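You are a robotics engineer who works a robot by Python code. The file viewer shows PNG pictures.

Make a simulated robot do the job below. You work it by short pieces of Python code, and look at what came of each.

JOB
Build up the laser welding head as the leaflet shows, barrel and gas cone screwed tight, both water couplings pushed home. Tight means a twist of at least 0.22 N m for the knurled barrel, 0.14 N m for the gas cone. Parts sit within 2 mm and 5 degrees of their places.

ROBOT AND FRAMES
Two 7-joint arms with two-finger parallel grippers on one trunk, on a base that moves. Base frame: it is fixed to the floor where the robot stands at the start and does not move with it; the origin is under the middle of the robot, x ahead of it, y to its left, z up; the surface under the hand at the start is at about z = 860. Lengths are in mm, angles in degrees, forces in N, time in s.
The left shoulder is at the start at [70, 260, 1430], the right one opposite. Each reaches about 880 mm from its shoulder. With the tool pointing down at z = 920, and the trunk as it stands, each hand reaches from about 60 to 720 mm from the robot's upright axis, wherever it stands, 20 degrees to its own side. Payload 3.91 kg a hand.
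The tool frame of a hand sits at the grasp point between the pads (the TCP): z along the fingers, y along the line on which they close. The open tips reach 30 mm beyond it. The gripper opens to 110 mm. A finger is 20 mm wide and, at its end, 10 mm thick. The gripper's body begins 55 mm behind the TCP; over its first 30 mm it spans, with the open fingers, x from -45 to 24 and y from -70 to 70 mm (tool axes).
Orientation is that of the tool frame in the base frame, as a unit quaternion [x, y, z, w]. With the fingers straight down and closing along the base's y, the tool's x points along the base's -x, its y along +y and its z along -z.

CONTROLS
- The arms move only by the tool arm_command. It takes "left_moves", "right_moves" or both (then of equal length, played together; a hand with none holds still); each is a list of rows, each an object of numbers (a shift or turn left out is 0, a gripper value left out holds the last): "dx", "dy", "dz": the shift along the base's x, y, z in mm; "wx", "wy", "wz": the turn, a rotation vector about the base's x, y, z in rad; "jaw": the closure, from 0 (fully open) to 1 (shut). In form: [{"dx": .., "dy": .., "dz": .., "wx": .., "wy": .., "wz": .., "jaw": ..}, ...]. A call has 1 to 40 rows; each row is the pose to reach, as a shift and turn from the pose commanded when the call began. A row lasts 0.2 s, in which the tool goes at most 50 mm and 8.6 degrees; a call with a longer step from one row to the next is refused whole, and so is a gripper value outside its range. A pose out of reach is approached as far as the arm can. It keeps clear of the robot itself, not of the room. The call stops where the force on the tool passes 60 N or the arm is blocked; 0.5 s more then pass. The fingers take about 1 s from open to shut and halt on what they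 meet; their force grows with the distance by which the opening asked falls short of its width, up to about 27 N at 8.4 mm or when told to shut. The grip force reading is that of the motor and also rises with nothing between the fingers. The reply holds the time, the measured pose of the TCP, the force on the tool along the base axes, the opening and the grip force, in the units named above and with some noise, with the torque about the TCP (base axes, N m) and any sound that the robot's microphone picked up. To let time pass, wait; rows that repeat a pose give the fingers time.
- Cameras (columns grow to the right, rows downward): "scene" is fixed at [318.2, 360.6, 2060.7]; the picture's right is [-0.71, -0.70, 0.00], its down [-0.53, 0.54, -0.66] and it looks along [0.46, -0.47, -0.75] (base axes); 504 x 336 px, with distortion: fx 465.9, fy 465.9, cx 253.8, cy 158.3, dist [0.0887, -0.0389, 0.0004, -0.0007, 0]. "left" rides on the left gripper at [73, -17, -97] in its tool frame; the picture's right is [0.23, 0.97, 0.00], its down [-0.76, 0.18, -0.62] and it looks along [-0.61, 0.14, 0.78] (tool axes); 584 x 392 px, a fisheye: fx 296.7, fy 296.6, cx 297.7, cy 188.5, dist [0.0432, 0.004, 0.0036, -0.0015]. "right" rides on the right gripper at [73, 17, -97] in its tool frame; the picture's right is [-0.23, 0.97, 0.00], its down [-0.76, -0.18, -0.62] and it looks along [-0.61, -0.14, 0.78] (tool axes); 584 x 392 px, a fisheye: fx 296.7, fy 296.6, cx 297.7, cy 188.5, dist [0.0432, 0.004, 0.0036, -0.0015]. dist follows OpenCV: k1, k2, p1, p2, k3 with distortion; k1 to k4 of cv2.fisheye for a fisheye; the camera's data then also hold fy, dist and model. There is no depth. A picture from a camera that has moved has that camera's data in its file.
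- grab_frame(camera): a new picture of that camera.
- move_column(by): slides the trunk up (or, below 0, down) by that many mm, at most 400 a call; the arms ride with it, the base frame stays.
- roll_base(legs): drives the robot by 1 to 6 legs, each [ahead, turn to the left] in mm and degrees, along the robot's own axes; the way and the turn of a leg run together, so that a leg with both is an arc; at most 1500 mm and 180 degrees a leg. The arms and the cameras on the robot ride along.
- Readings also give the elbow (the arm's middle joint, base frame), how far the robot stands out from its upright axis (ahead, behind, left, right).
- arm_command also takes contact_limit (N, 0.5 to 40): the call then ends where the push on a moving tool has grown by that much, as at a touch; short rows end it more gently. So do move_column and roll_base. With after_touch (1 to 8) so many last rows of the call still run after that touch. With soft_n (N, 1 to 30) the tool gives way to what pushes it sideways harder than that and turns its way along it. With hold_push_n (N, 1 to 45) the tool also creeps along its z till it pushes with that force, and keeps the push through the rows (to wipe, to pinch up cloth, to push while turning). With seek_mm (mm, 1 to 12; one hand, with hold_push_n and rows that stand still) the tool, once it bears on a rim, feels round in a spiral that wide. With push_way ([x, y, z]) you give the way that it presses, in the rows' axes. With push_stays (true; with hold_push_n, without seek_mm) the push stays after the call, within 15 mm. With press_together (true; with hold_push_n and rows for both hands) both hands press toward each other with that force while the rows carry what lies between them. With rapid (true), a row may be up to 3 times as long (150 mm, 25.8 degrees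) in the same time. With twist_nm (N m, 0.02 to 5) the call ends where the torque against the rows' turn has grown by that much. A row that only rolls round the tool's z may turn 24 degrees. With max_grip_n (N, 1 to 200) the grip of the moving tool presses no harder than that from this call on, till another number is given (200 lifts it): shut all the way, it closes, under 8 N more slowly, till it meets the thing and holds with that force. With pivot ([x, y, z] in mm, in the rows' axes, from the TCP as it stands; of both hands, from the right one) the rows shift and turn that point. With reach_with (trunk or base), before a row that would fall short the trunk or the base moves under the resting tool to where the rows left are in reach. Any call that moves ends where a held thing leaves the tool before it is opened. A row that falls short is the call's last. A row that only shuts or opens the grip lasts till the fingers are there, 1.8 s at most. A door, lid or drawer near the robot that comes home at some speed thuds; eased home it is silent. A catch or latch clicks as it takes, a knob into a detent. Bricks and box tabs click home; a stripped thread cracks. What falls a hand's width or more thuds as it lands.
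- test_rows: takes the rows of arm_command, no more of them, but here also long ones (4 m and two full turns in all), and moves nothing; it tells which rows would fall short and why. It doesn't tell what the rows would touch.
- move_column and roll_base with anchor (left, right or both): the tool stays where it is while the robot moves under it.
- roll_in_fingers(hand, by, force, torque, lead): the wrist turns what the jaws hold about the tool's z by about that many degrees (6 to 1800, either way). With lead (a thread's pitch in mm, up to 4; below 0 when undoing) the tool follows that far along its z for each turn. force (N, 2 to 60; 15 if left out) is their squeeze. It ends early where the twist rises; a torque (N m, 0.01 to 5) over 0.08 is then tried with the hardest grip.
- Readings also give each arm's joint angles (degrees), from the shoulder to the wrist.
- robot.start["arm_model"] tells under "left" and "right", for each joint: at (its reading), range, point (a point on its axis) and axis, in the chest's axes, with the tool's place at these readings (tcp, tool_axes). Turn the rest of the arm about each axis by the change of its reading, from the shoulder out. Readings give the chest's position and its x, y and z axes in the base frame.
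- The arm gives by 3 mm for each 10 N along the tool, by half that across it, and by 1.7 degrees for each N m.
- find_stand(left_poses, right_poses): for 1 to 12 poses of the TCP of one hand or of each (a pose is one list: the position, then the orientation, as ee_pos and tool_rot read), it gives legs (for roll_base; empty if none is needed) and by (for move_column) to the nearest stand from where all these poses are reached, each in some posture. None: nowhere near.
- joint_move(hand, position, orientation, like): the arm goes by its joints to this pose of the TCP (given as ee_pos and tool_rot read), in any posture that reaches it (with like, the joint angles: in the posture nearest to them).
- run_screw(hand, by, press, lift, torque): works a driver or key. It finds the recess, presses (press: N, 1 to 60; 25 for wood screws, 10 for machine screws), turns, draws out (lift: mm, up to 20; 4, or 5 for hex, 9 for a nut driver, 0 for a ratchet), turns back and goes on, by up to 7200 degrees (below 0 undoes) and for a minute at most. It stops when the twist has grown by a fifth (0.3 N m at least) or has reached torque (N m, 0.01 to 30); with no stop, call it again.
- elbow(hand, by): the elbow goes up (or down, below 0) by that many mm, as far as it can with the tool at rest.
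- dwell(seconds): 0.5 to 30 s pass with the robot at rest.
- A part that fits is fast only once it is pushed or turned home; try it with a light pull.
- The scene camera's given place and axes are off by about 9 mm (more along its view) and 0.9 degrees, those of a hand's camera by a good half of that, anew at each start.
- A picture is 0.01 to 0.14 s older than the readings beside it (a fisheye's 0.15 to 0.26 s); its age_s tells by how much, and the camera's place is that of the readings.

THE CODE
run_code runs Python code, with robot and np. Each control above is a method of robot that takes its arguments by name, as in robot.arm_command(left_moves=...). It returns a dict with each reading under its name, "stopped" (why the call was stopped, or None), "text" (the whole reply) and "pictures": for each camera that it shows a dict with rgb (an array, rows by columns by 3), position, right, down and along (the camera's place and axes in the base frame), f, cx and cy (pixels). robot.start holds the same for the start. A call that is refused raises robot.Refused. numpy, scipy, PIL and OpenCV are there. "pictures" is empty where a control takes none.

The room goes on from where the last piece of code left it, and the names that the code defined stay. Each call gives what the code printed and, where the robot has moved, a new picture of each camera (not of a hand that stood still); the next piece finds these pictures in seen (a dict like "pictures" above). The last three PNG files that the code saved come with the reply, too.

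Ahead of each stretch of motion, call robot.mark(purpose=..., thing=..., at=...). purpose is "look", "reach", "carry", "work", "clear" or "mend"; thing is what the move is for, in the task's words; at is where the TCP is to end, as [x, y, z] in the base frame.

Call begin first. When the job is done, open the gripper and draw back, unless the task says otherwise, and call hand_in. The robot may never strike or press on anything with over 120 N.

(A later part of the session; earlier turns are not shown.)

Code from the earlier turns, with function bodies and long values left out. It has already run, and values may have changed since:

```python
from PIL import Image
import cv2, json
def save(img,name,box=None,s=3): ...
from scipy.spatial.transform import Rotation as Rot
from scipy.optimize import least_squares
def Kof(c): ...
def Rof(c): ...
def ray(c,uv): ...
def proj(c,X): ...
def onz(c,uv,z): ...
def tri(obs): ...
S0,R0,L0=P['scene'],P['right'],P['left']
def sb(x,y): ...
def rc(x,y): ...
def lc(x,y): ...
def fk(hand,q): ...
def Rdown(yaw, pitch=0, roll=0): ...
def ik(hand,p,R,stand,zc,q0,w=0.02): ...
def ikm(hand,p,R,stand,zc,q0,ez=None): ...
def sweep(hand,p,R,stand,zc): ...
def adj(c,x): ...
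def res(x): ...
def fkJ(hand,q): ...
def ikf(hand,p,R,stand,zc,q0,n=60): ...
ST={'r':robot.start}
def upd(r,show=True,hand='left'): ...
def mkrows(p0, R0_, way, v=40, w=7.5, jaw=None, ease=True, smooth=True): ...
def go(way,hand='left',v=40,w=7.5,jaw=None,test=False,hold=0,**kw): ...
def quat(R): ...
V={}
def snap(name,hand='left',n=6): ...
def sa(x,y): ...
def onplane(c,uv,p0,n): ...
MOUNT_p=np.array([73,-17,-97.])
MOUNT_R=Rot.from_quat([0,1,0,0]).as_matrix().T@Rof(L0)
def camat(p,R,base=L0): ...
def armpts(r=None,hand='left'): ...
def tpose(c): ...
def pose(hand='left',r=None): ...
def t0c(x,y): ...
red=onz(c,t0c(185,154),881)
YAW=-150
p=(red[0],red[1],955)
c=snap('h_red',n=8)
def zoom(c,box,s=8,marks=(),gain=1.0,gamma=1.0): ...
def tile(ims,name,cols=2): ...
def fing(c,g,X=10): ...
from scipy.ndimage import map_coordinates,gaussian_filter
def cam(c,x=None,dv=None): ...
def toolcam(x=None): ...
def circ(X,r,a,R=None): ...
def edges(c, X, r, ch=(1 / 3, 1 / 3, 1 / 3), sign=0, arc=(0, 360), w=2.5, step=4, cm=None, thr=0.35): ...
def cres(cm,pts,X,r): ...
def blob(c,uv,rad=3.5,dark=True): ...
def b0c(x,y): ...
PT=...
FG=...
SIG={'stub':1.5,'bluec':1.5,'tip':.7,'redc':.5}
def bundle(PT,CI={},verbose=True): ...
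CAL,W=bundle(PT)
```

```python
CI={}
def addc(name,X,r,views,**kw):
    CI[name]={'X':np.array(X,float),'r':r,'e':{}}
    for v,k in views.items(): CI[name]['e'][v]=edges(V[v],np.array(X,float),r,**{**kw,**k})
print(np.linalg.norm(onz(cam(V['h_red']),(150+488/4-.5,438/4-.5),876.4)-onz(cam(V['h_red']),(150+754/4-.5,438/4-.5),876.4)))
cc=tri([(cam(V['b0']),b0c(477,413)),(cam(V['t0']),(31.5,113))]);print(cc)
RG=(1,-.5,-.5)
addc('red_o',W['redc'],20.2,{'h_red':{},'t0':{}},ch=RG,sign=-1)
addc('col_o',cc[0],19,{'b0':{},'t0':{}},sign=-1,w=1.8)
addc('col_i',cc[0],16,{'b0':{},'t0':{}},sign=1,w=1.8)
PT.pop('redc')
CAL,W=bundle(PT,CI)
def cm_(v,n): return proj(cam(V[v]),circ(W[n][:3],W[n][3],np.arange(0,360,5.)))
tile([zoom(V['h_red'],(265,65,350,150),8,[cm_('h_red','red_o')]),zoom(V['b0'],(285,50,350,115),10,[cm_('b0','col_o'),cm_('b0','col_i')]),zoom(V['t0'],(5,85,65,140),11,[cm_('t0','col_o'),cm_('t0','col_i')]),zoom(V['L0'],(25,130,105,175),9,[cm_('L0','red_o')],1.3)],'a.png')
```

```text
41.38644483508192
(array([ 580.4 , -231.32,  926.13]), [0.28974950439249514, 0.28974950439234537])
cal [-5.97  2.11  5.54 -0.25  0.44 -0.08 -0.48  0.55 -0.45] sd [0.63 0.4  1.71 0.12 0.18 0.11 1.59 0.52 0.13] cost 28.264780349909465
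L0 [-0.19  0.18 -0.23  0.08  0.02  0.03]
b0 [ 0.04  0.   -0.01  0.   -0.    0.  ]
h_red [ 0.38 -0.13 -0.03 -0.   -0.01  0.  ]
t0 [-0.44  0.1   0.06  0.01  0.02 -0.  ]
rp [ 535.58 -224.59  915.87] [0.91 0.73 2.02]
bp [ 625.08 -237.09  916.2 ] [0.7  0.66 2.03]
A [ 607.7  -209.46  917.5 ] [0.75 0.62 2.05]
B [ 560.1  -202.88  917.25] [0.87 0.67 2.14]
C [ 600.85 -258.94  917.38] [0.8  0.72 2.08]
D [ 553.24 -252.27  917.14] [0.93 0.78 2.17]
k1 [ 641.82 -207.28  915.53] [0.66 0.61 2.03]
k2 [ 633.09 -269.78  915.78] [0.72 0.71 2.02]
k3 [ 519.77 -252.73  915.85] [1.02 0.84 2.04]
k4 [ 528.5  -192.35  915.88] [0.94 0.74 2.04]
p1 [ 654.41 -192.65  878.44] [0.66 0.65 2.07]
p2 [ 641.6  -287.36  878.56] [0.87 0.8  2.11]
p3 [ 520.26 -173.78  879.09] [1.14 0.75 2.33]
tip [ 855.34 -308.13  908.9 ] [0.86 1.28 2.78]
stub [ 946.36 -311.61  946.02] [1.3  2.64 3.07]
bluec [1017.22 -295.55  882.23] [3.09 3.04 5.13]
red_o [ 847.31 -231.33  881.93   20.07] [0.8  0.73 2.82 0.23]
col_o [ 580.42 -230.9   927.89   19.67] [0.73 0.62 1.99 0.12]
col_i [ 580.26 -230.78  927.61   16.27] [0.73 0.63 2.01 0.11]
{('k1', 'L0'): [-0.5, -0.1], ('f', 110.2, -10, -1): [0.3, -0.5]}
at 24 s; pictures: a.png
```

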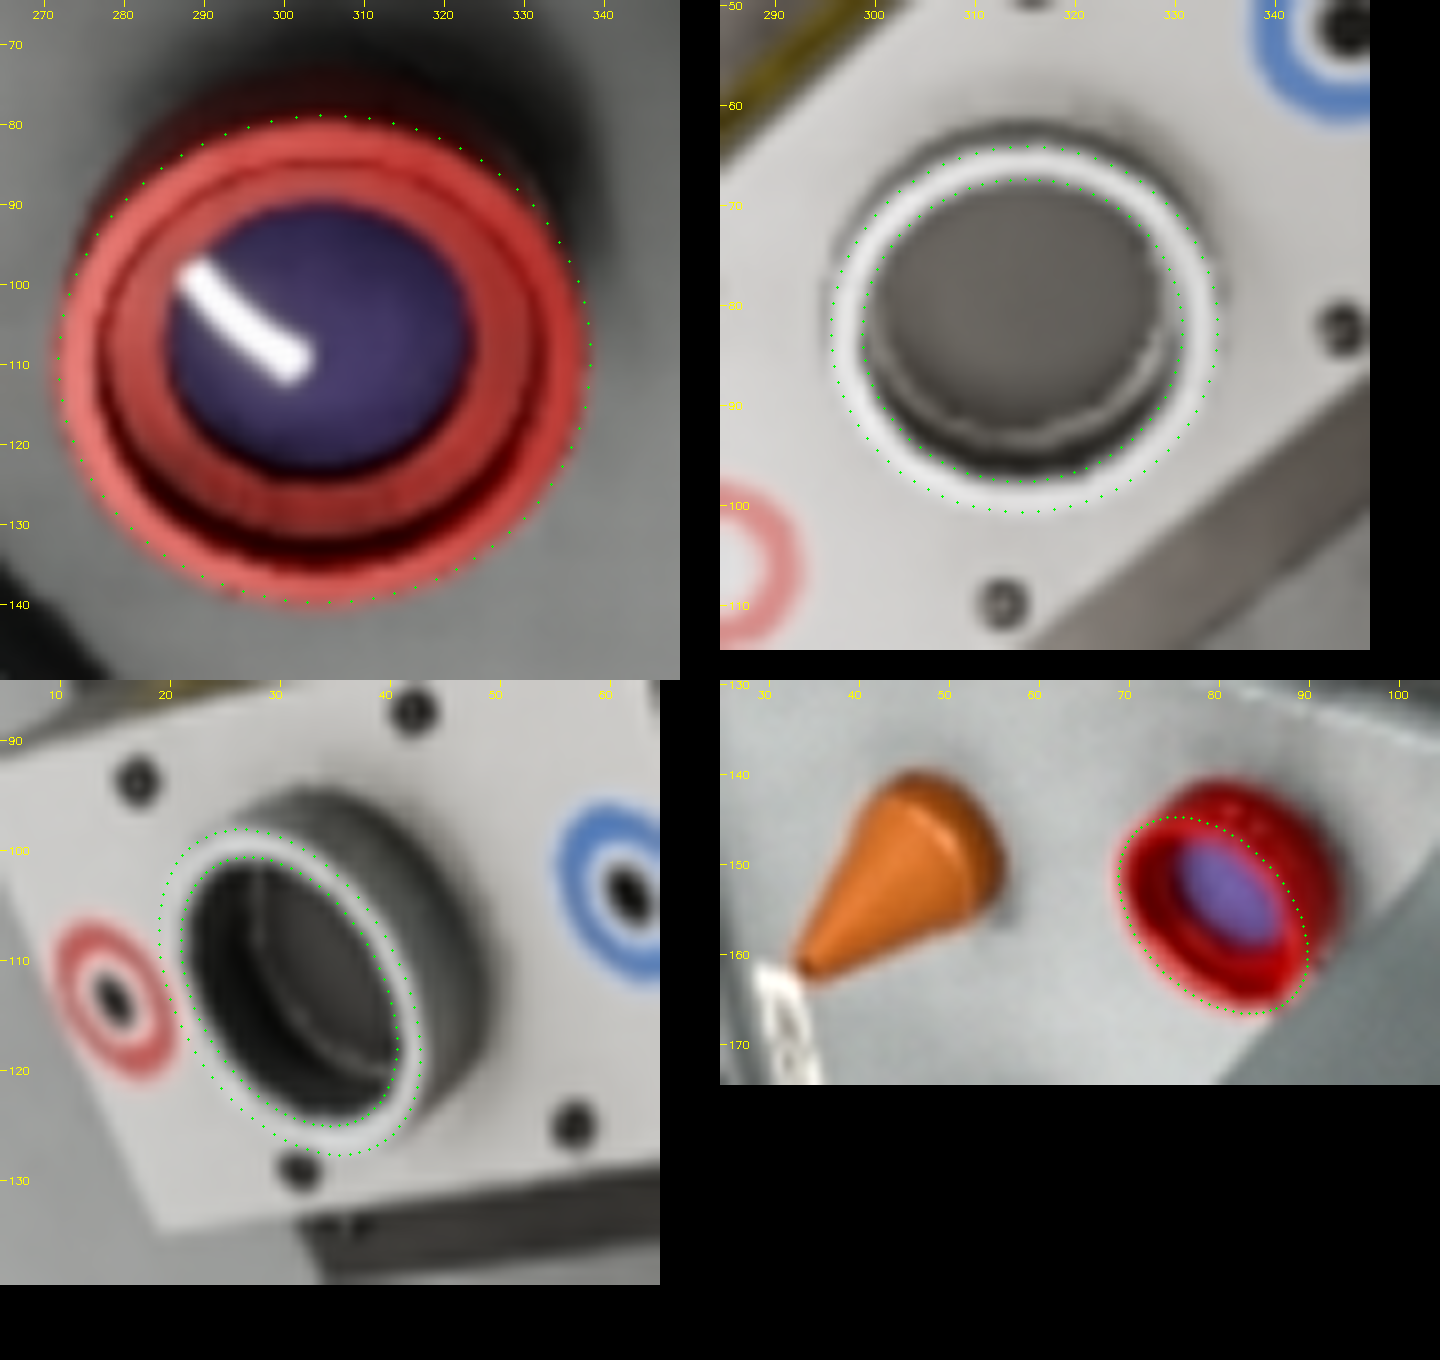

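```python
def inhand(c,r,z0=21,xy=(0,0),ch=RG,sign=-1,arcs=None,fixr=True,w=3,name=None,verbose=True):
    # fit a ring's top outer edge in the tool frame (tool z down)
    tc=toolcam();X=np.array([xy[0],xy[1],z0],float);arcs=arcs or [(-50,50),(130,230)]
    for it in range(4):
        pts=np.vstack([edges(c,X,r,ch,sign,a,w if it<2 else 2,3,cm=tc) for a in arcs])
        s=least_squares(lambda x:cres(tc,pts,x,r),X,loss='soft_l1',f_scale=.3);X=s.x
    if verbose: print('in tool frame',X,'rms',s.fun.std().round(2),len(pts))
    return X,pts
p=(847.3,-231.3,902.5)
go([(p,Rdown(YAW))],v=25)
c=snap('g_red',n=6);print(tpose(c)[0])
tp,tR=tpose(c);x0=tR.T@(W['red_o'][:3]-tp);print(x0)
X,pts=inhand(c,20.05,x0[2],x0[:2],arcs=[(0,360)])
tile([zoom(c,(230,85,370,215),8,[pts],1.3)],'a.png',1)
```

```text
t 25.4 stop: None | left [ 848.2 -230.8  901.6] F [0.1, 0.2, 0.0] T [-0.01, -0.02, 0.0] gap 57.6 gf 0.0 q [71.6, 54.1, -123.2, 96.0, -42.8, -15.0, 87.4] elb [999.1, -176.6, 1341.4]
    ["left joints allow a turn about the tool's z of: [260.0, -90.0]", 'stops so far: 1']
[ 848.63 -232.24  903.44]
[-0.7  -1.43 21.52]
in tool frame [-0.38 -0.49 22.5 ] rms 0.16 99
at 25 s; pictures: scene, left, a.png
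```

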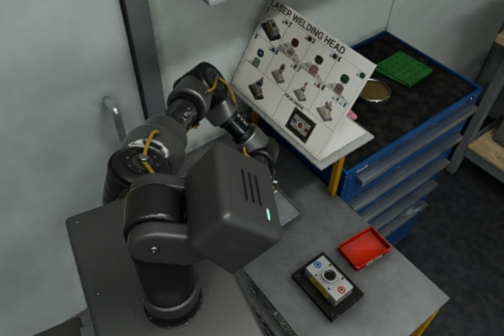

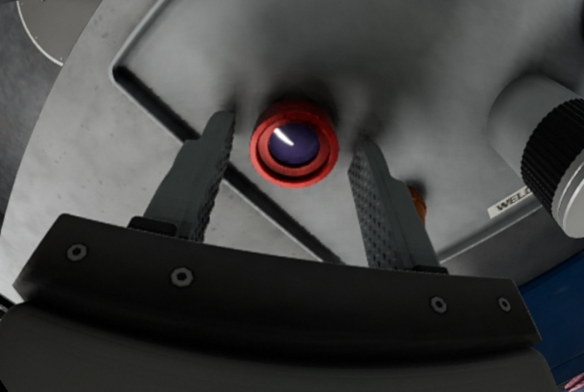

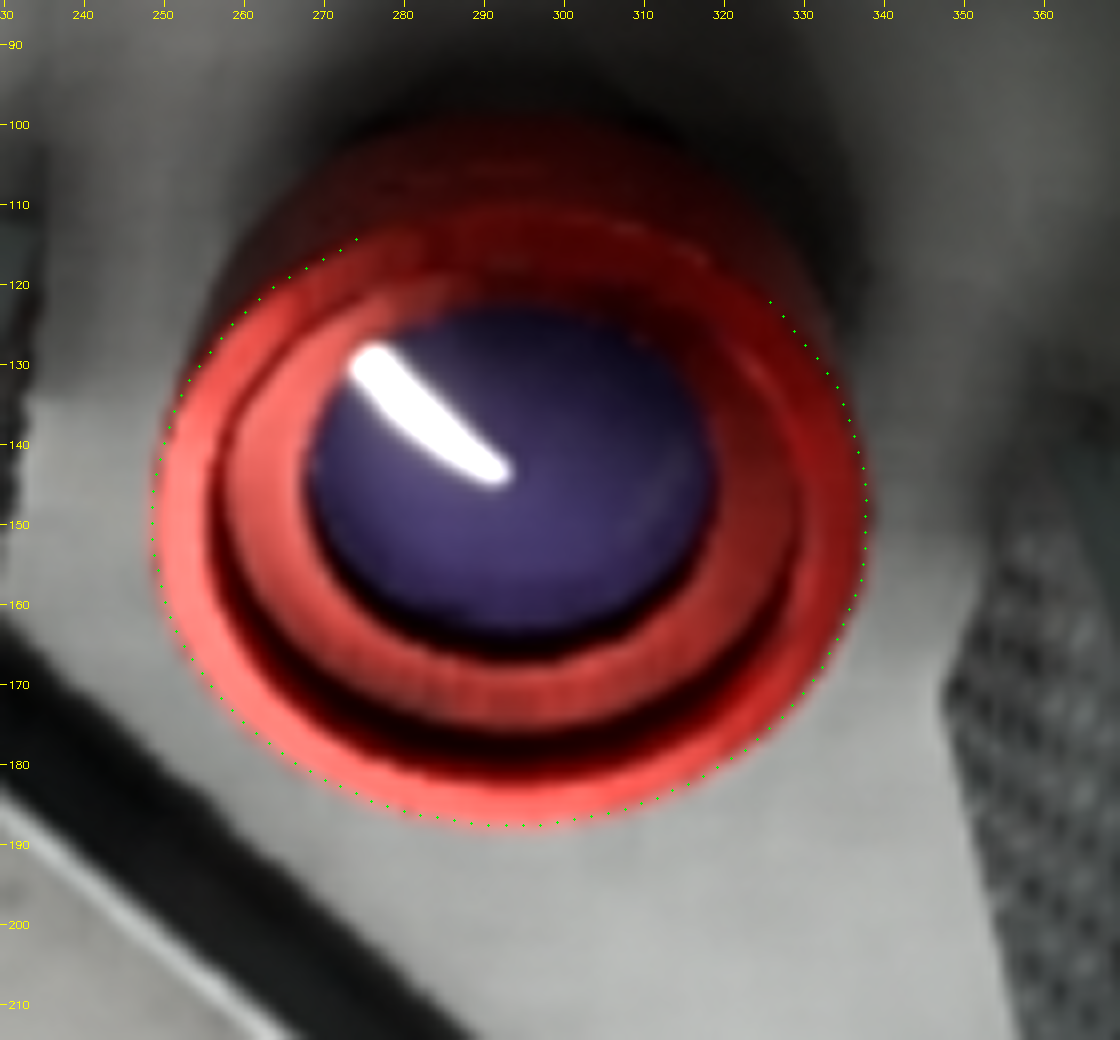

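```python
def grip(jaw,**kw): return upd(robot.arm_command(left_moves=[{'jaw':jaw}],**kw))
r=grip(1.0,max_grip_n=20)
c=snap('c_red',n=4);X,pts=inhand(c,20.05,22.5,arcs=[(0,55),(125,235),(305,360)])
if 35<r['left_finger_gap']<42:
    COL=W['col_o'][:3].copy()
    p0,_=pose();Rw=Rdown(YAW)
    tgt=COL+[0,0,18+14]-Rw@X
    robot.mark(purpose='carry',thing='red lens ring',at=[float(v) for v in tgt-[0,0,19]])
    go([(p0+[0,0,25],Rw),(p0+[-35,0,75],Rw),((tgt[0]+110,tgt[1],tgt[2]+18),Rw),((tgt[0]+25,tgt[1],tgt[2]+12),Rw),(tgt,Rw)],v=30)
    c=snap('p_red',n=8);print(tgt,tpose(c)[0]);X,pts=inhand(c,20.05,22.5,arcs=[(0,55),(125,235),(305,360)])
    tile([zoom(c,(180,20,440,220),5,[pts,cm_('p_red','col_o'),proj(cam(c),np.array([W[n] for n in('rp','bp','A','B','C','D')]))])],'a.png',1)
```

```text
t 27.0 stop: None | left [ 848.5 -232.3  902. ] F [-0.2, 0.7, -1.2] T [-0.01, -0.04, 0.02] gap 38.8 gf 16.5 q [71.7, 54.2, -123.2, 96.0, -42.9, -15.0, 87.4] elb [999.1, -176.6, 1341.4]
    ["left joints allow a turn about the tool's z of: [260.0, -90.0]", 'stops so far: 1']
in tool frame [-0.7   0.13 20.8 ] rms 0.35 75
t 29.9 stop: None | left [ 580.6 -230.5  979.5] F [-0.6, 0.2, -0.6] T [-0.02, 0.01, 0.01] gap 38.8 gf 16.3 q [79.5, 21.5, -113.8, 94.0, -63.1, -11.5, 120.6] elb [789.3, -241.0, 1356.0]
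    ["left joints allow a turn about the tool's z of: [300.0, -60.0]", 'stops so far: 1']
[ 580.97 -230.44  980.69] [ 581.52 -230.88  979.4 ]
in tool frame [-0.91  0.11 21.2 ] rms 0.42 74
at 30 s; pictures: scene, left, a.png
```

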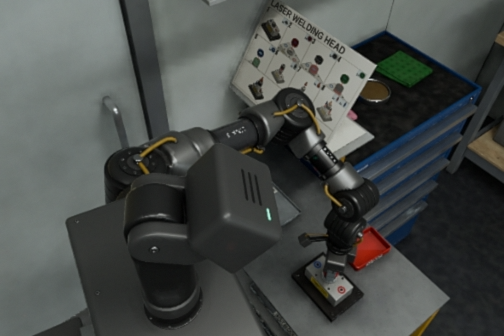

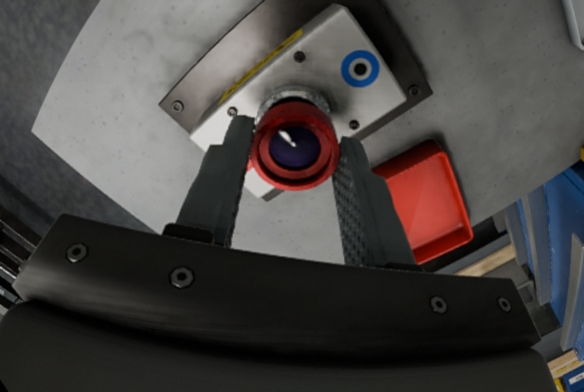

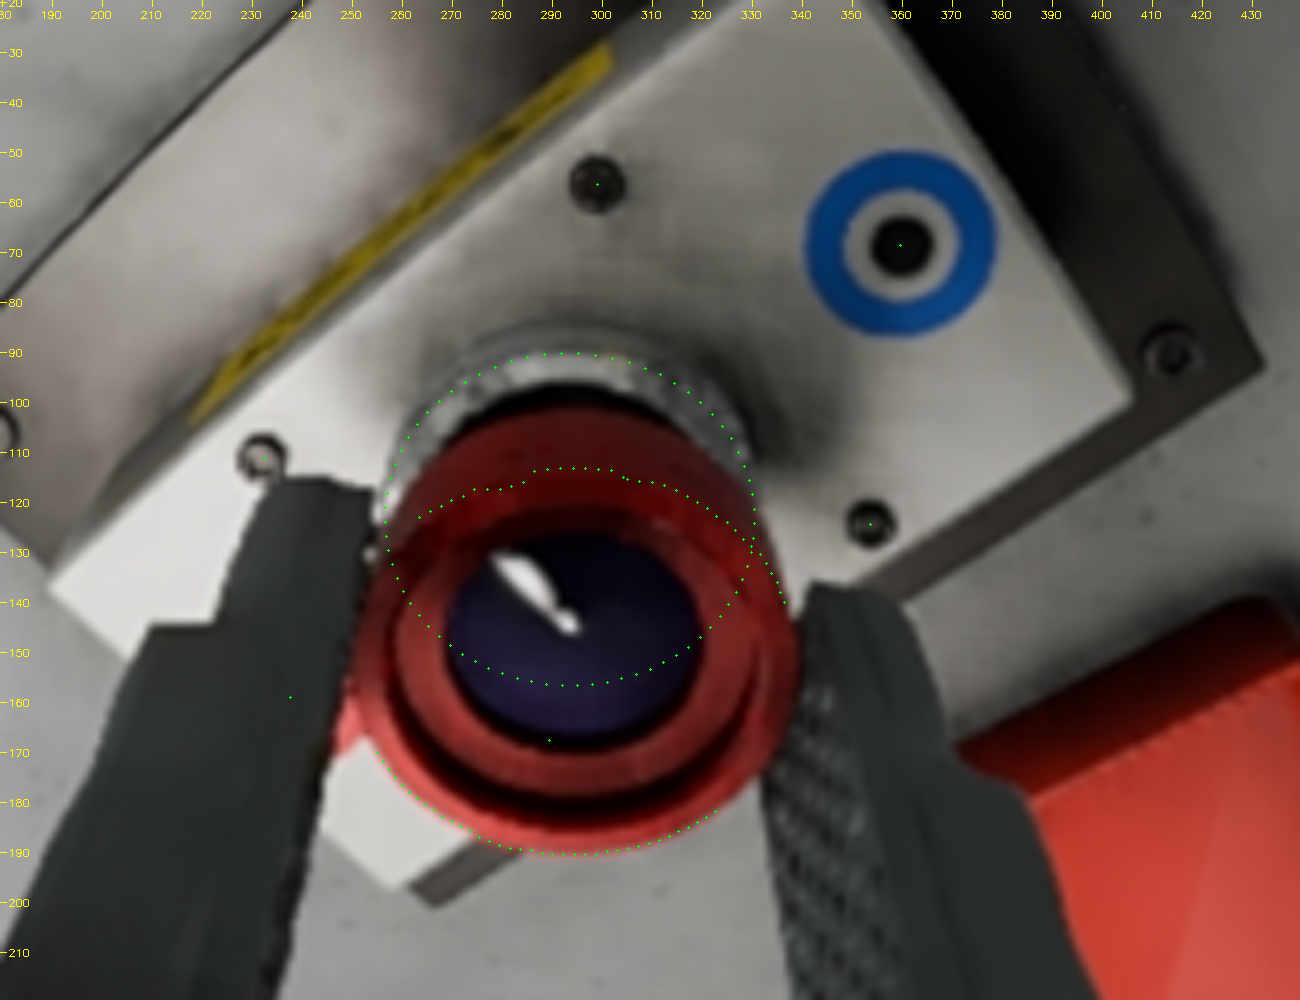

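```python
c=V['p_red']
for n,rad in (('A',7.5),('C',6.5),('bp',8)): PT[n]['p_red']=blob(c,proj(cam(c),W[n]),rad)
PT['B']['p_red']=(180+262/5-.5,20+458/5-.5);PT['k2']['p_red']=(180+1135/5-.5,20+400/5-.5);PT['k4']['p_red']=(180+48/5-.5,20+590/5-.5);PT['k3']['p_red']=(180+394/5-.5,20+890/5-.5)
PT['p2']['p_red']=(180+1171/5-.5,20+356/5-.5)
CI['col_i']['e']['p_red']=edges(c,W['col_i'][:3],16.3,sign=1,arc=(-10,70))
CI['red_o']['e']['g_red']=edges(V['g_red'],W['red_o'][:3],20.05,RG,-1,w=4)
for n in CI: CI[n]['X']=W[n][:3];CI[n]['r']=W[n][3]
CAL,W=bundle(PT,CI)
RR=W['red_o'][3]
def chroma(k):
    return lambda im:(im[...,k]-0.5*(im[...,(k+1)%3]+im[...,(k+2)%3]))
for v in('g_red','c_red','p_red'):
    X,pts=inhand(V[v],RR,22,arcs=[(62,298)])
def bodyin(c,names=('A','C','bp'),extra={}):
    # shift of the view that makes the body's features fit; returns collar centre in the tool frame
    obs={n:blob(c,proj(cam(c),W[n]),{'bp':8,'rp':7}.get(n,6.5)*175/np.linalg.norm(W[n]-cam(c)['position'])) for n in names};obs.update(extra)
    s=least_squares(lambda d:np.r_[np.ravel([proj(cam(c,dv=d),W[n])-u for n,u in obs.items()])/.2,d/np.array([1.5,1.5,1.5,.1,.1,.1])],np.zeros(6))
    p,R=c['tp'];p=p+s.x[:3];R=Rot.from_rotvec(np.radians(s.x[3:])).as_matrix()@R
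    print('view shift',s.x,'res',np.abs(s.fun[:-6]).max()*.2);return p,R
p,R=bodyin(c);print('ring top in world',p+R@X,'collar',W['col_o'],W['col_i'],R[:,2])
tile([zoom(c,(235,85,355,205),9,[pts],1.6,.8)],'a.png',1)
```

```text
cal [-6.06  2.1   5.74 -0.27  0.44 -0.05 -0.48  0.41 -0.46] sd [0.51 0.32 1.7  0.1  0.14 0.09 1.59 0.48 0.12] cost 42.49495423007336
L0 [-0.18  0.09 -0.15  0.06  0.02  0.03]
b0 [ 0.12  0.05  0.05 -0.01 -0.    0.  ]
g_red [-0.33  0.44  0.11 -0.    0.   -0.  ]
h_red [ 0.79 -0.18 -0.18 -0.   -0.01  0.  ]
p_red [ 0.   -0.16 -0.18  0.01 -0.02 -0.  ]
t0 [-0.23 -0.05  0.21 -0.01  0.03 -0.01]
rp [ 535.58 -224.71  915.65] [0.68 0.55 1.89]
bp [ 625.07 -237.34  915.91] [0.46 0.47 1.89]
A [ 607.86 -209.86  917.3 ] [0.5  0.43 1.93]
B [ 559.96 -202.86  916.83] [0.67 0.46 2.02]
C [ 600.86 -259.01  916.89] [0.53 0.55 1.93]
D [ 553.16 -252.46  916.76] [0.74 0.6  2.02]
k1 [ 641.83 -207.46  915.24] [0.49 0.49 1.91]
k2 [ 632.98 -269.93  915.49] [0.48 0.55 1.89]
k3 [ 520.04 -253.48  915.72] [0.8  0.6  1.91]
k4 [ 528.13 -192.67  915.67] [0.72 0.49 1.91]
p1 [ 654.45 -192.88  878.02] [0.54 0.52 1.93]
p2 [ 641.35 -288.09  878.35] [0.63 0.71 1.93]
p3 [ 520.18 -173.9   878.62] [0.91 0.57 2.14]
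tip [ 855.47 -308.6   908.49] [0.77 1.2  2.63]
stub [ 946.78 -312.23  945.38] [1.26 2.66 3.05]
bluec [1017.81 -296.1   881.52] [3.01 2.96 5.03]
red_o [ 847.2  -231.98  879.89   20.23] [0.53 0.51 2.05 0.16]
col_o [ 580.37 -231.08  927.53   19.69] [0.53 0.46 1.87 0.11]
col_i [ 580.31 -230.81  927.26   16.36] [0.5  0.45 1.88 0.1 ]
{('k1', 'L0'): [-0.5, -0.1], ('k3', 'b0'): [0.8, 0.3], ('k4', 't0'): [-0.0, 0.7], ('p2', 'p_red'): [-0.1, -0.7], ('stub', 't0'): [0.5, -0.3], ('f', 110.2, 10, -1): [0.0, 0.5]}
in tool frame [-1.17 -0.36 23.81] rms 0.09 79
in tool frame [-1.93  0.37 22.66] rms 0.23 77
in tool frame [-2.07  0.48 22.98] rms 0.29 72
view shift [ 0.07 -0.01  0.25 -0.    0.    0.01] res 0.056940176680143395
ring top in world [ 580.05 -232.27  956.67] collar [ 580.37 -231.08  927.53   19.69] [ 580.31 -230.81  927.26   16.36] [ 0.  0. -1.]
at 30 s; pictures: a.png
```

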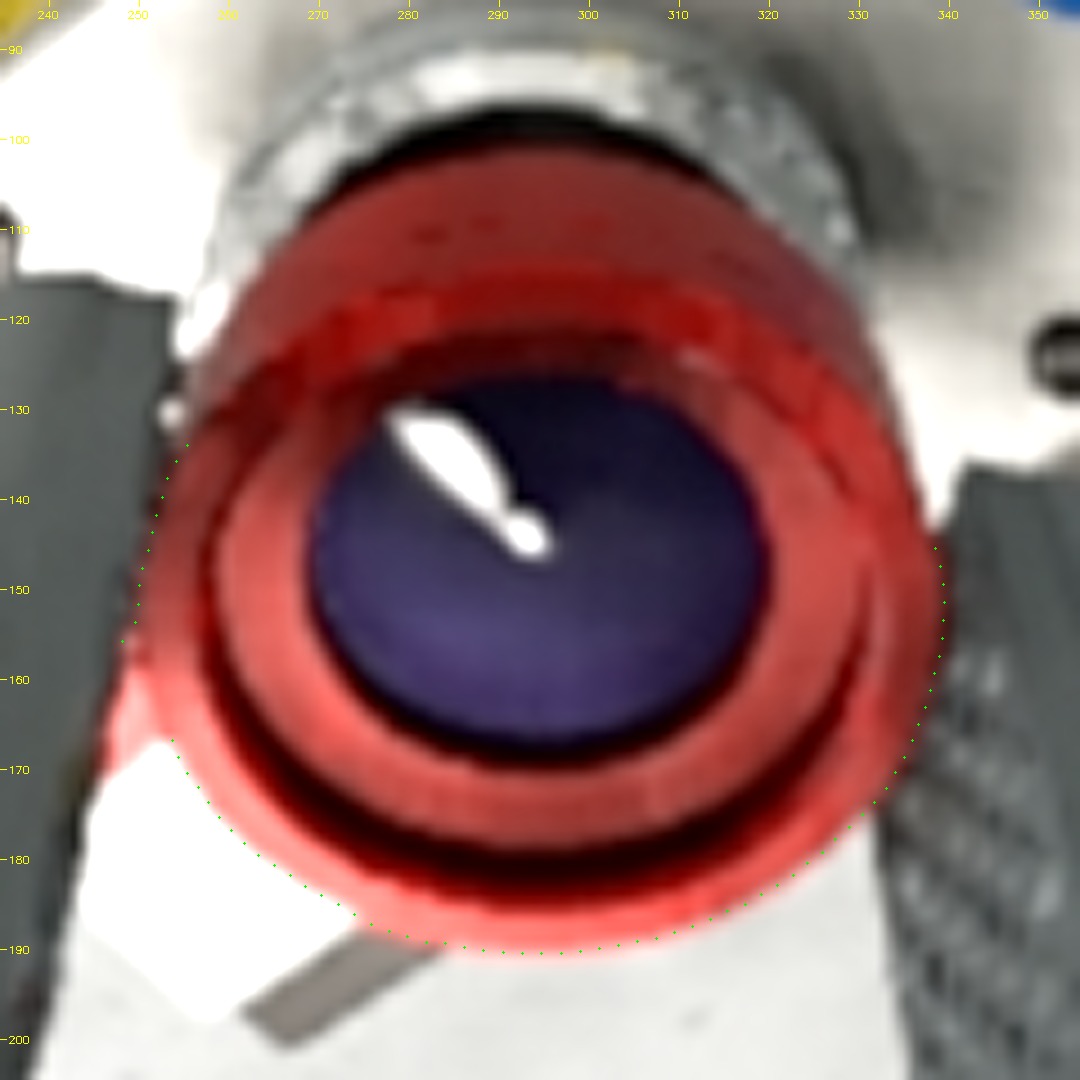

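```python
def down(dx,dy,dz,lim=8,step=2.5,first=4,**kw):
    zs=list(np.arange(-first,-dz,-step))+[-dz]
    rows=[dict(dx=float(dx),dy=float(dy),dz=float(z)) for z in zs]
    return upd(robot.arm_command(left_moves=rows,contact_limit=lim,**kw))
z0=ST['r']['left_ee_pos'][2]
r=down(0.15,1.2,21)
c=snap('s_red',n=6);p,R=bodyin(c);X,pts=inhand(c,RR,22,arcs=[(62,298)]);print('went',z0-r['left_ee_pos'][2],'ring top',p+R@X)
tile([zoom(c,(215,60,385,215),7,[pts],1.5,.8)],'a.png',1)
```

```text
t 32.1 stop: stopped in row 8 (left hand): the force on the tool changed by as much as was asked; the commanded pose now lies on the row's line, as far along as the tool got | left [ 580.9 -229.6  963.2] F [0.3, -1.9, -0.6] T [-0.07, -0.03, -0.01] gap 38.8 gf 15.5 q [77.8, 21.1, -113.9, 92.4, -62.1, -12.7, 119.4] elb [785.6, -235.3, 1344.4]
    ["left joints allow a turn about the tool's z of: [300.0, -60.0]", 'stops so far: 1', "stopped in row 8 (left hand): the force on the tool changed by as much as was asked; the commanded pose now lies on the row's line, as far along as the tool got"]
view shift [ 0.11  0.9  -2.26  0.01 -0.    0.19] res 0.6706759839540837
in tool frame [-2.08  0.49 23.03] rms 0.15 78
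went 16.299999999999955 ring top [ 579.58 -232.    939.93]
at 32 s; pictures: scene, left, a.png
```

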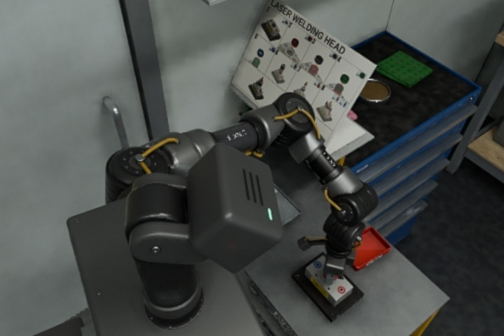

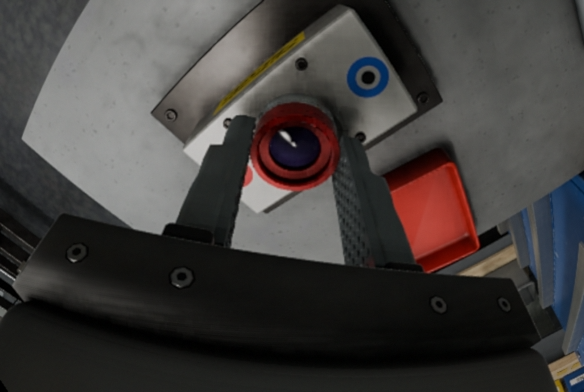

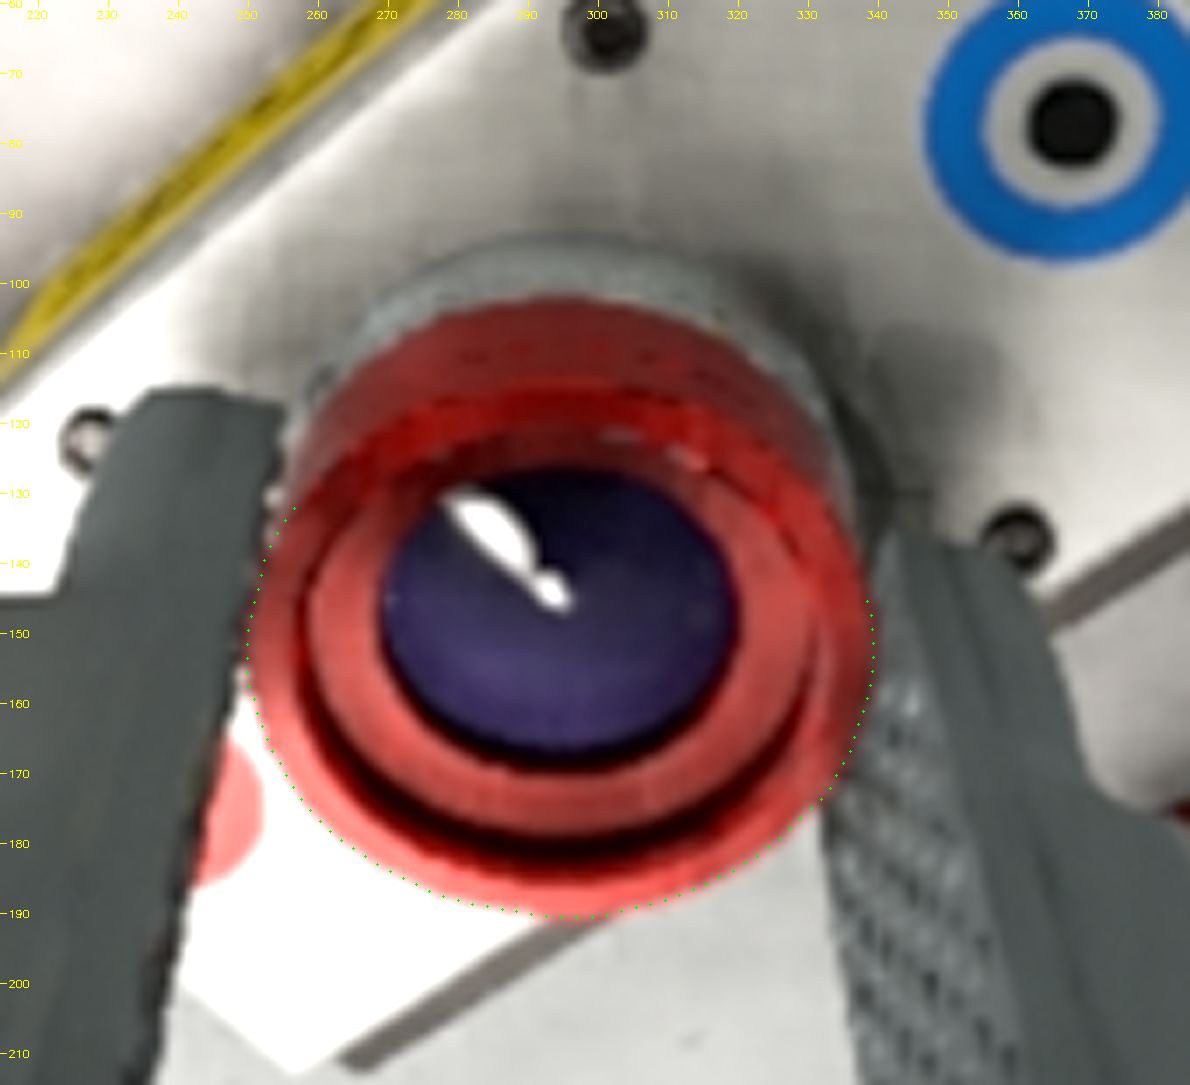

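```python
c=V['s_red']
p,R=bodyin(c,('A','bp'),{'C':(215+1018/7-.5,60+539/7-.5),'B':(215+95/7-.5,60+443/7-.5),'k3':(215+295/7-.5,60+1069/7-.5)})
top=p+R@X;print(top)
cm=cam(dict(c,tp=(p,R)))
e=edges(c,top-[0,0,13.5],RR,RG,-1,(-10,70),3,cm=cm)
s=least_squares(lambda z:cres(cm,e,np.r_[top[:2],z],RR),[927.]);print('lower edge z',s.x,s.fun.std())
AX=np.array([580.35,-230.95])
tile([zoom(c,(235,80,355,200),9,[proj(cm,circ(np.r_[AX,z],RR,np.arange(-60,120,4.))) for z in (915.8,927.4,940.4)],1.5,.8)],'a.png',1)
```

```text
view shift [ 0.03  1.2  -1.46 -0.01  0.07  0.07] res 0.22373024647630757
[ 579.47 -231.7   940.73]
lower edge z [926.89] 0.13024030630667455
at 32 s; pictures: a.png
```

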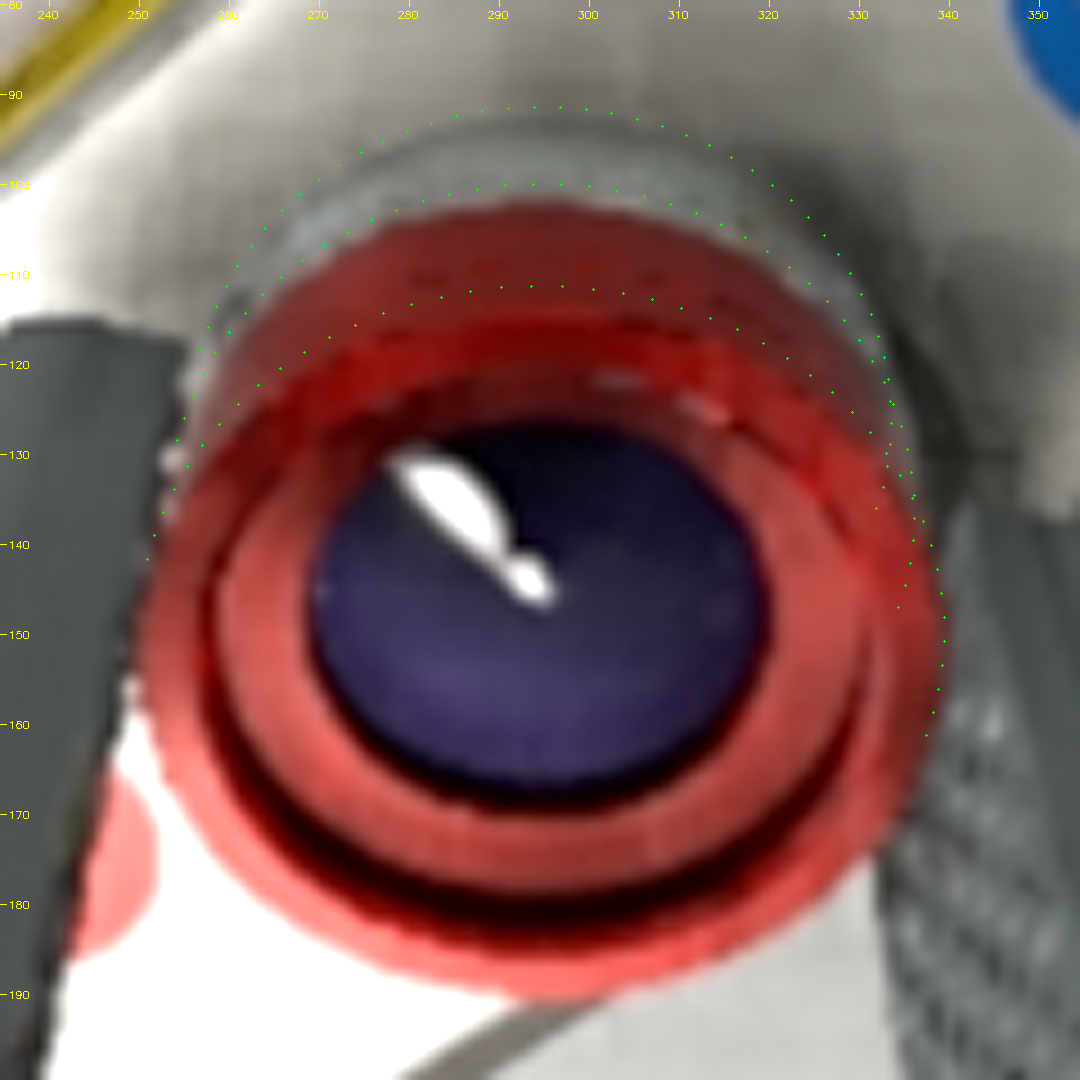

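```python
Rw=Rdown(YAW)
robot.mark(purpose='clear',thing='red lens ring',at=[581,-230,1000])
grip(0.48)
c=snap('o_red',n=4);p,R=bodyin(c,('A','bp'));X,pts=inhand(c,RR,22,arcs=[(62,298)]);print(p+R@X)
BK=onz(cam(V['t0']),t0c(1003,82),880.5);print('black',BK)
if abs(X[2]-23)<1.5:
    p0,_=pose();tgt=np.array([BK[0],BK[1],945])
    robot.mark(purpose='reach',thing='black spacer ring',at=[float(BK[0]),float(BK[1]),902])
    way=[(p0+[0,0,22],Rw),(p0+[40,5,50],Rw),((800,-205,1015),Rw),((1010,-215,990),Rw),(tgt,Rw)]
    tt=go(way,test=True);print(tt)
    if tt.startswith('every'):
        go(way,v=40)
        c=snap('h_black',n=6)
        tile([zoom(c,(150,0,584,220),3,[proj(cam(c),circ(BK,RR,np.arange(0,360,5.)))],1.5,.8)],'a.png',1)
```

```text
t 32.6 stop: None | left [ 580.9 -228.3  965.1] F [-0.1, 0.5, 0.0] T [-0.01, 0.03, 0.0] gap 56.8 gf 0.1 q [77.8, 21.4, -113.7, 92.6, -61.9, -12.4, 119.2] elb [787.6, -235.4, 1345.2]
    ["left joints allow a turn about the tool's z of: [300.0, -60.0]", 'stops so far: 1']
view shift [ 0.47  0.47 -0.89  0.    0.    0.  ] res 0.024521561859387475
in tool frame [-3.    1.7  24.89] rms 0.2 79
[ 579.18 -232.08  938.68]
black [1062.76 -234.42  880.5 ]
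at 33 s; pictures: scene, left
```

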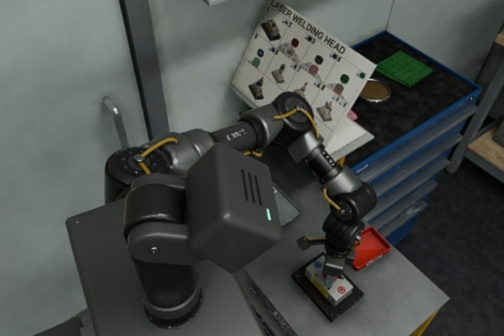

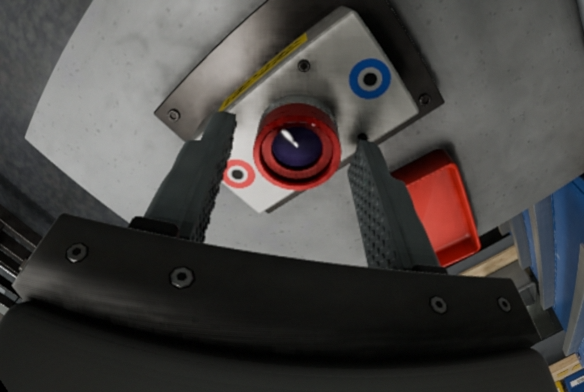

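```python
RR=19.75
X,pts=inhand(c,RR,22,arcs=[(62,298)]);print(p+R@X)
p0,_=pose();tgt=np.array([BK[0],BK[1],945])
robot.mark(purpose='reach',thing='black spacer ring',at=[float(BK[0]),float(BK[1]),902])
way=[(p0+[0,0,22],Rw),(p0+[40,5,50],Rw),((800,-205,1015),Rw),((1010,-215,990),Rw),(tgt,Rw)]
tt=go(way,test=True);print(tt)
if tt.startswith('every'):
    go(way,v=40)
    c=snap('h_black',n=6)
    tile([zoom(c,(150,0,584,220),3,[proj(cam(c),circ(BK,RR,np.arange(0,360,5.)))],1.5,.8)],'a.png',1)
```

```text
in tool frame [-1.34  1.31 22.13] rms 0.2 79
[ 580.44 -230.93  941.44]
every row is in reach
t 36.1 stop: None | left [1062.6 -235.2  946. ] F [-0.4, -0.4, -0.1] T [0.01, 0.05, 0.01] gap 56.8 gf 0.0 q [74.2, 77.1, -122.6, 85.1, -41.8, 0.2, 57.9] elb [1105.7, -81.4, 1384.5]
    ["left joints allow a turn about the tool's z of: [230.0, -110.0]", 'stops so far: 1']
at 36 s; pictures: scene, left, a.png
```

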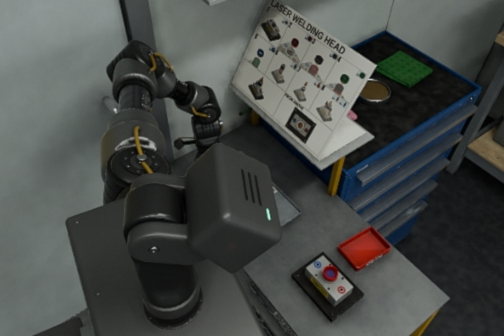

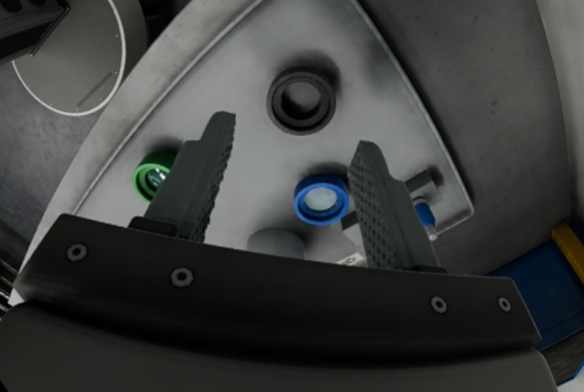

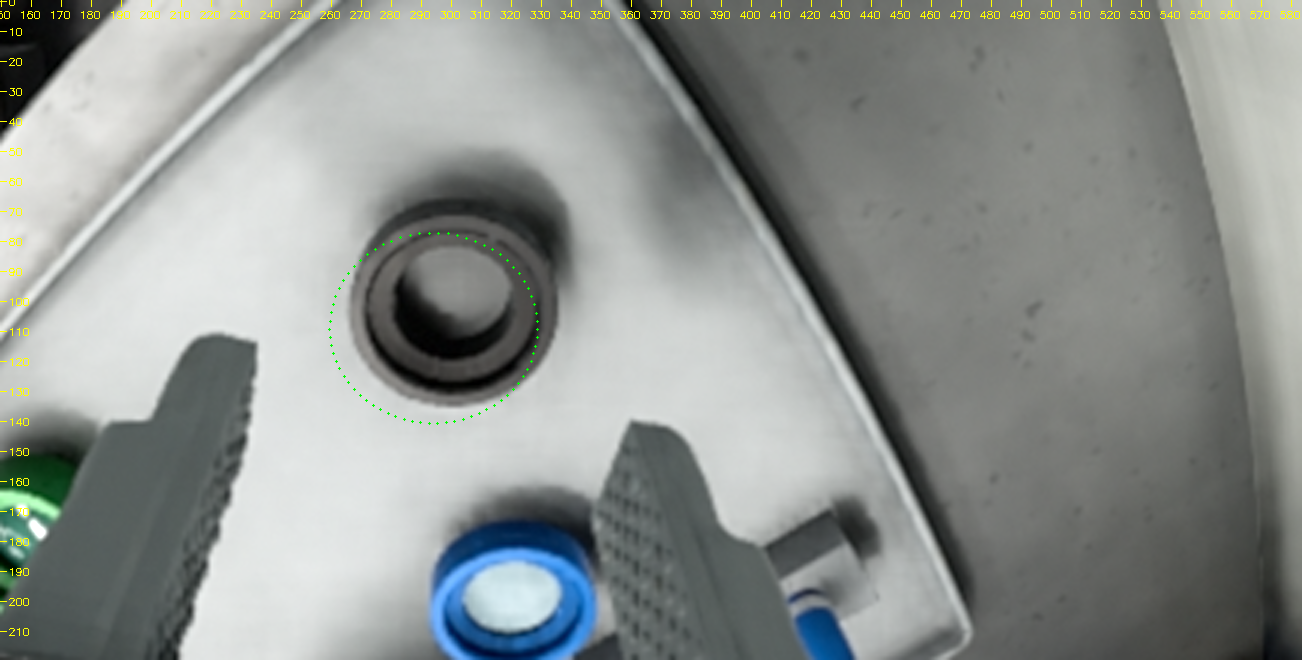

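```python
def fitring(obs,X,r,fixr=True,it=3,show=None):
    # obs: list of (view, kwargs for edges)
    X=np.array(X,float)
    for i in range(it):
        E=[(cam(V[v]),edges(V[v],X,r,**{'w':3.5 if i==0 else 2.2,**k})) for v,k in obs]
        s=least_squares(lambda x:np.concatenate([cres(cm,e,x[:3],r if fixr else x[3]) for cm,e in E]),X if fixr else np.r_[X,r],loss='soft_l1',f_scale=.3)
        X=s.x[:3]
        if not fixr: r=s.x[3]
    print('ring',X,round(r,2),'rms',s.fun.std().round(2),len(s.fun));return X,r,E
g=tri([(cam(V['h_black']),(301,103)),(cam(V['t0']),t0c(1006,84))]);print(g)
X1,_,E=fitring([('h_black',dict(sign=1,arc=(110,310)))],g[0],RR)
X2,_,E=fitring([('h_black',dict(sign=1,arc=(110,310))),('t0',dict(sign=1,arc=(-90,90)))],g[0],RR)
tile([zoom(V['h_black'],(255,55,345,145),8,[proj(cam(V['h_black']),circ(X2,RR,np.arange(0,360,5.)))],1.6,.8),zoom(V['t0'],(420,0,480,50),12,[proj(cam(V['t0']),circ(X2,RR,np.arange(0,360,5.)))],2,.7)],'a.png')
BC=chroma(2)
g=tri([(cam(V['h_black']),(321,202)),(cam(V['t0']),t0c(850,308))]);print(g)
XB,_,E=fitring([('h_black',dict(ch=BC,sign=-1,arc=(110,310))),('t0',dict(ch=BC,sign=-1,arc=(-150,60)))],g[0],RR)
print('red',fitring([('h_red',dict(ch=RG,sign=-1)),('t0',dict(ch=RG,sign=-1)),('g_red',dict(ch=RG,sign=-1))],W['red_o'][:3],RR)[0])
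```

```text
(array([1066.96, -235.97,  874.1 ]), [0.052564291419942746, 0.052564291419916795])
ring [1067.85 -234.76  880.2 ] 19.75 rms 0.15 50
ring [1066.9  -235.62  878.05] 19.75 rms 0.23 95
(array([1021.3 , -298.6 ,  874.14]), [0.43080643433821864, 0.4308064343384697])
ring [1021.28 -298.37  878.34] 19.75 rms 0.24 103
ring [ 847.97 -231.68  881.58] 19.75 rms 0.76 239
red [ 847.97 -231.68  881.58]
at 36 s; pictures: a.png
```

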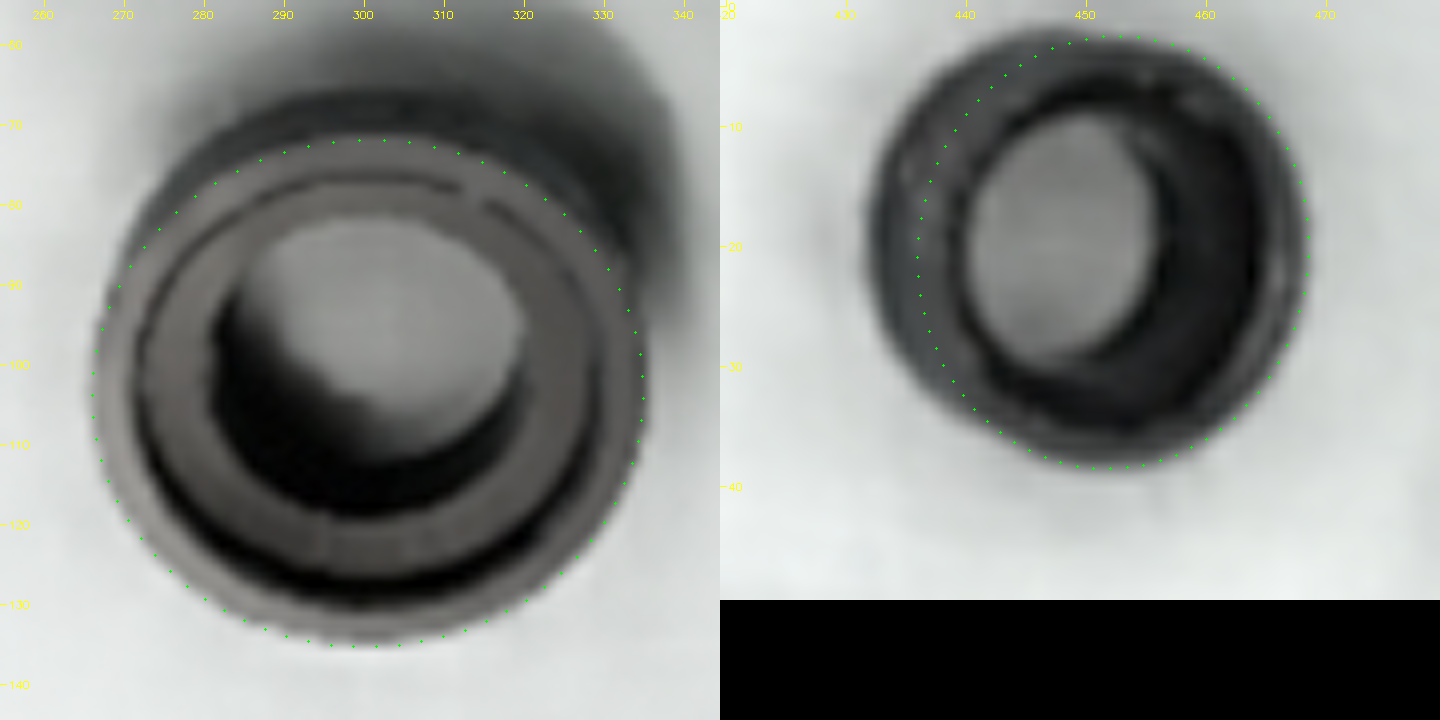

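```python
go([((1067.3,-235.2,901.3),Rw)],v=25)
c=snap('g_black',n=6);print(tpose(c)[0])
GR=(1/3,1/3,1/3)
X,pts=inhand(c,RR,22,ch=GR,sign=1,arcs=[(70,290)])
tile([zoom(c,(230,85,370,215),7,[pts,proj(toolcam(),circ(X+[0,0,12],RR,np.arange(-80,80,5.)))],1.8,.8)],'a.png',1)
```

```text
t 37.3 stop: None | left [1068.1 -234.5  899.9] F [0.2, -0.2, 0.1] T [-0.01, 0.0, 0.02] gap 56.8 gf 0.0 q [65.8, 72.0, -122.9, 77.7, -33.7, 3.0, 58.9] elb [1091.3, -100.4, 1359.9]
    ["left joints allow a turn about the tool's z of: [240.0, -120.0]", 'stops so far: 1']
[1068.4  -235.37  900.8 ]
in tool frame [-0.72 -0.92 21.52] rms 0.21 74
at 37 s; pictures: scene, left, a.png
```

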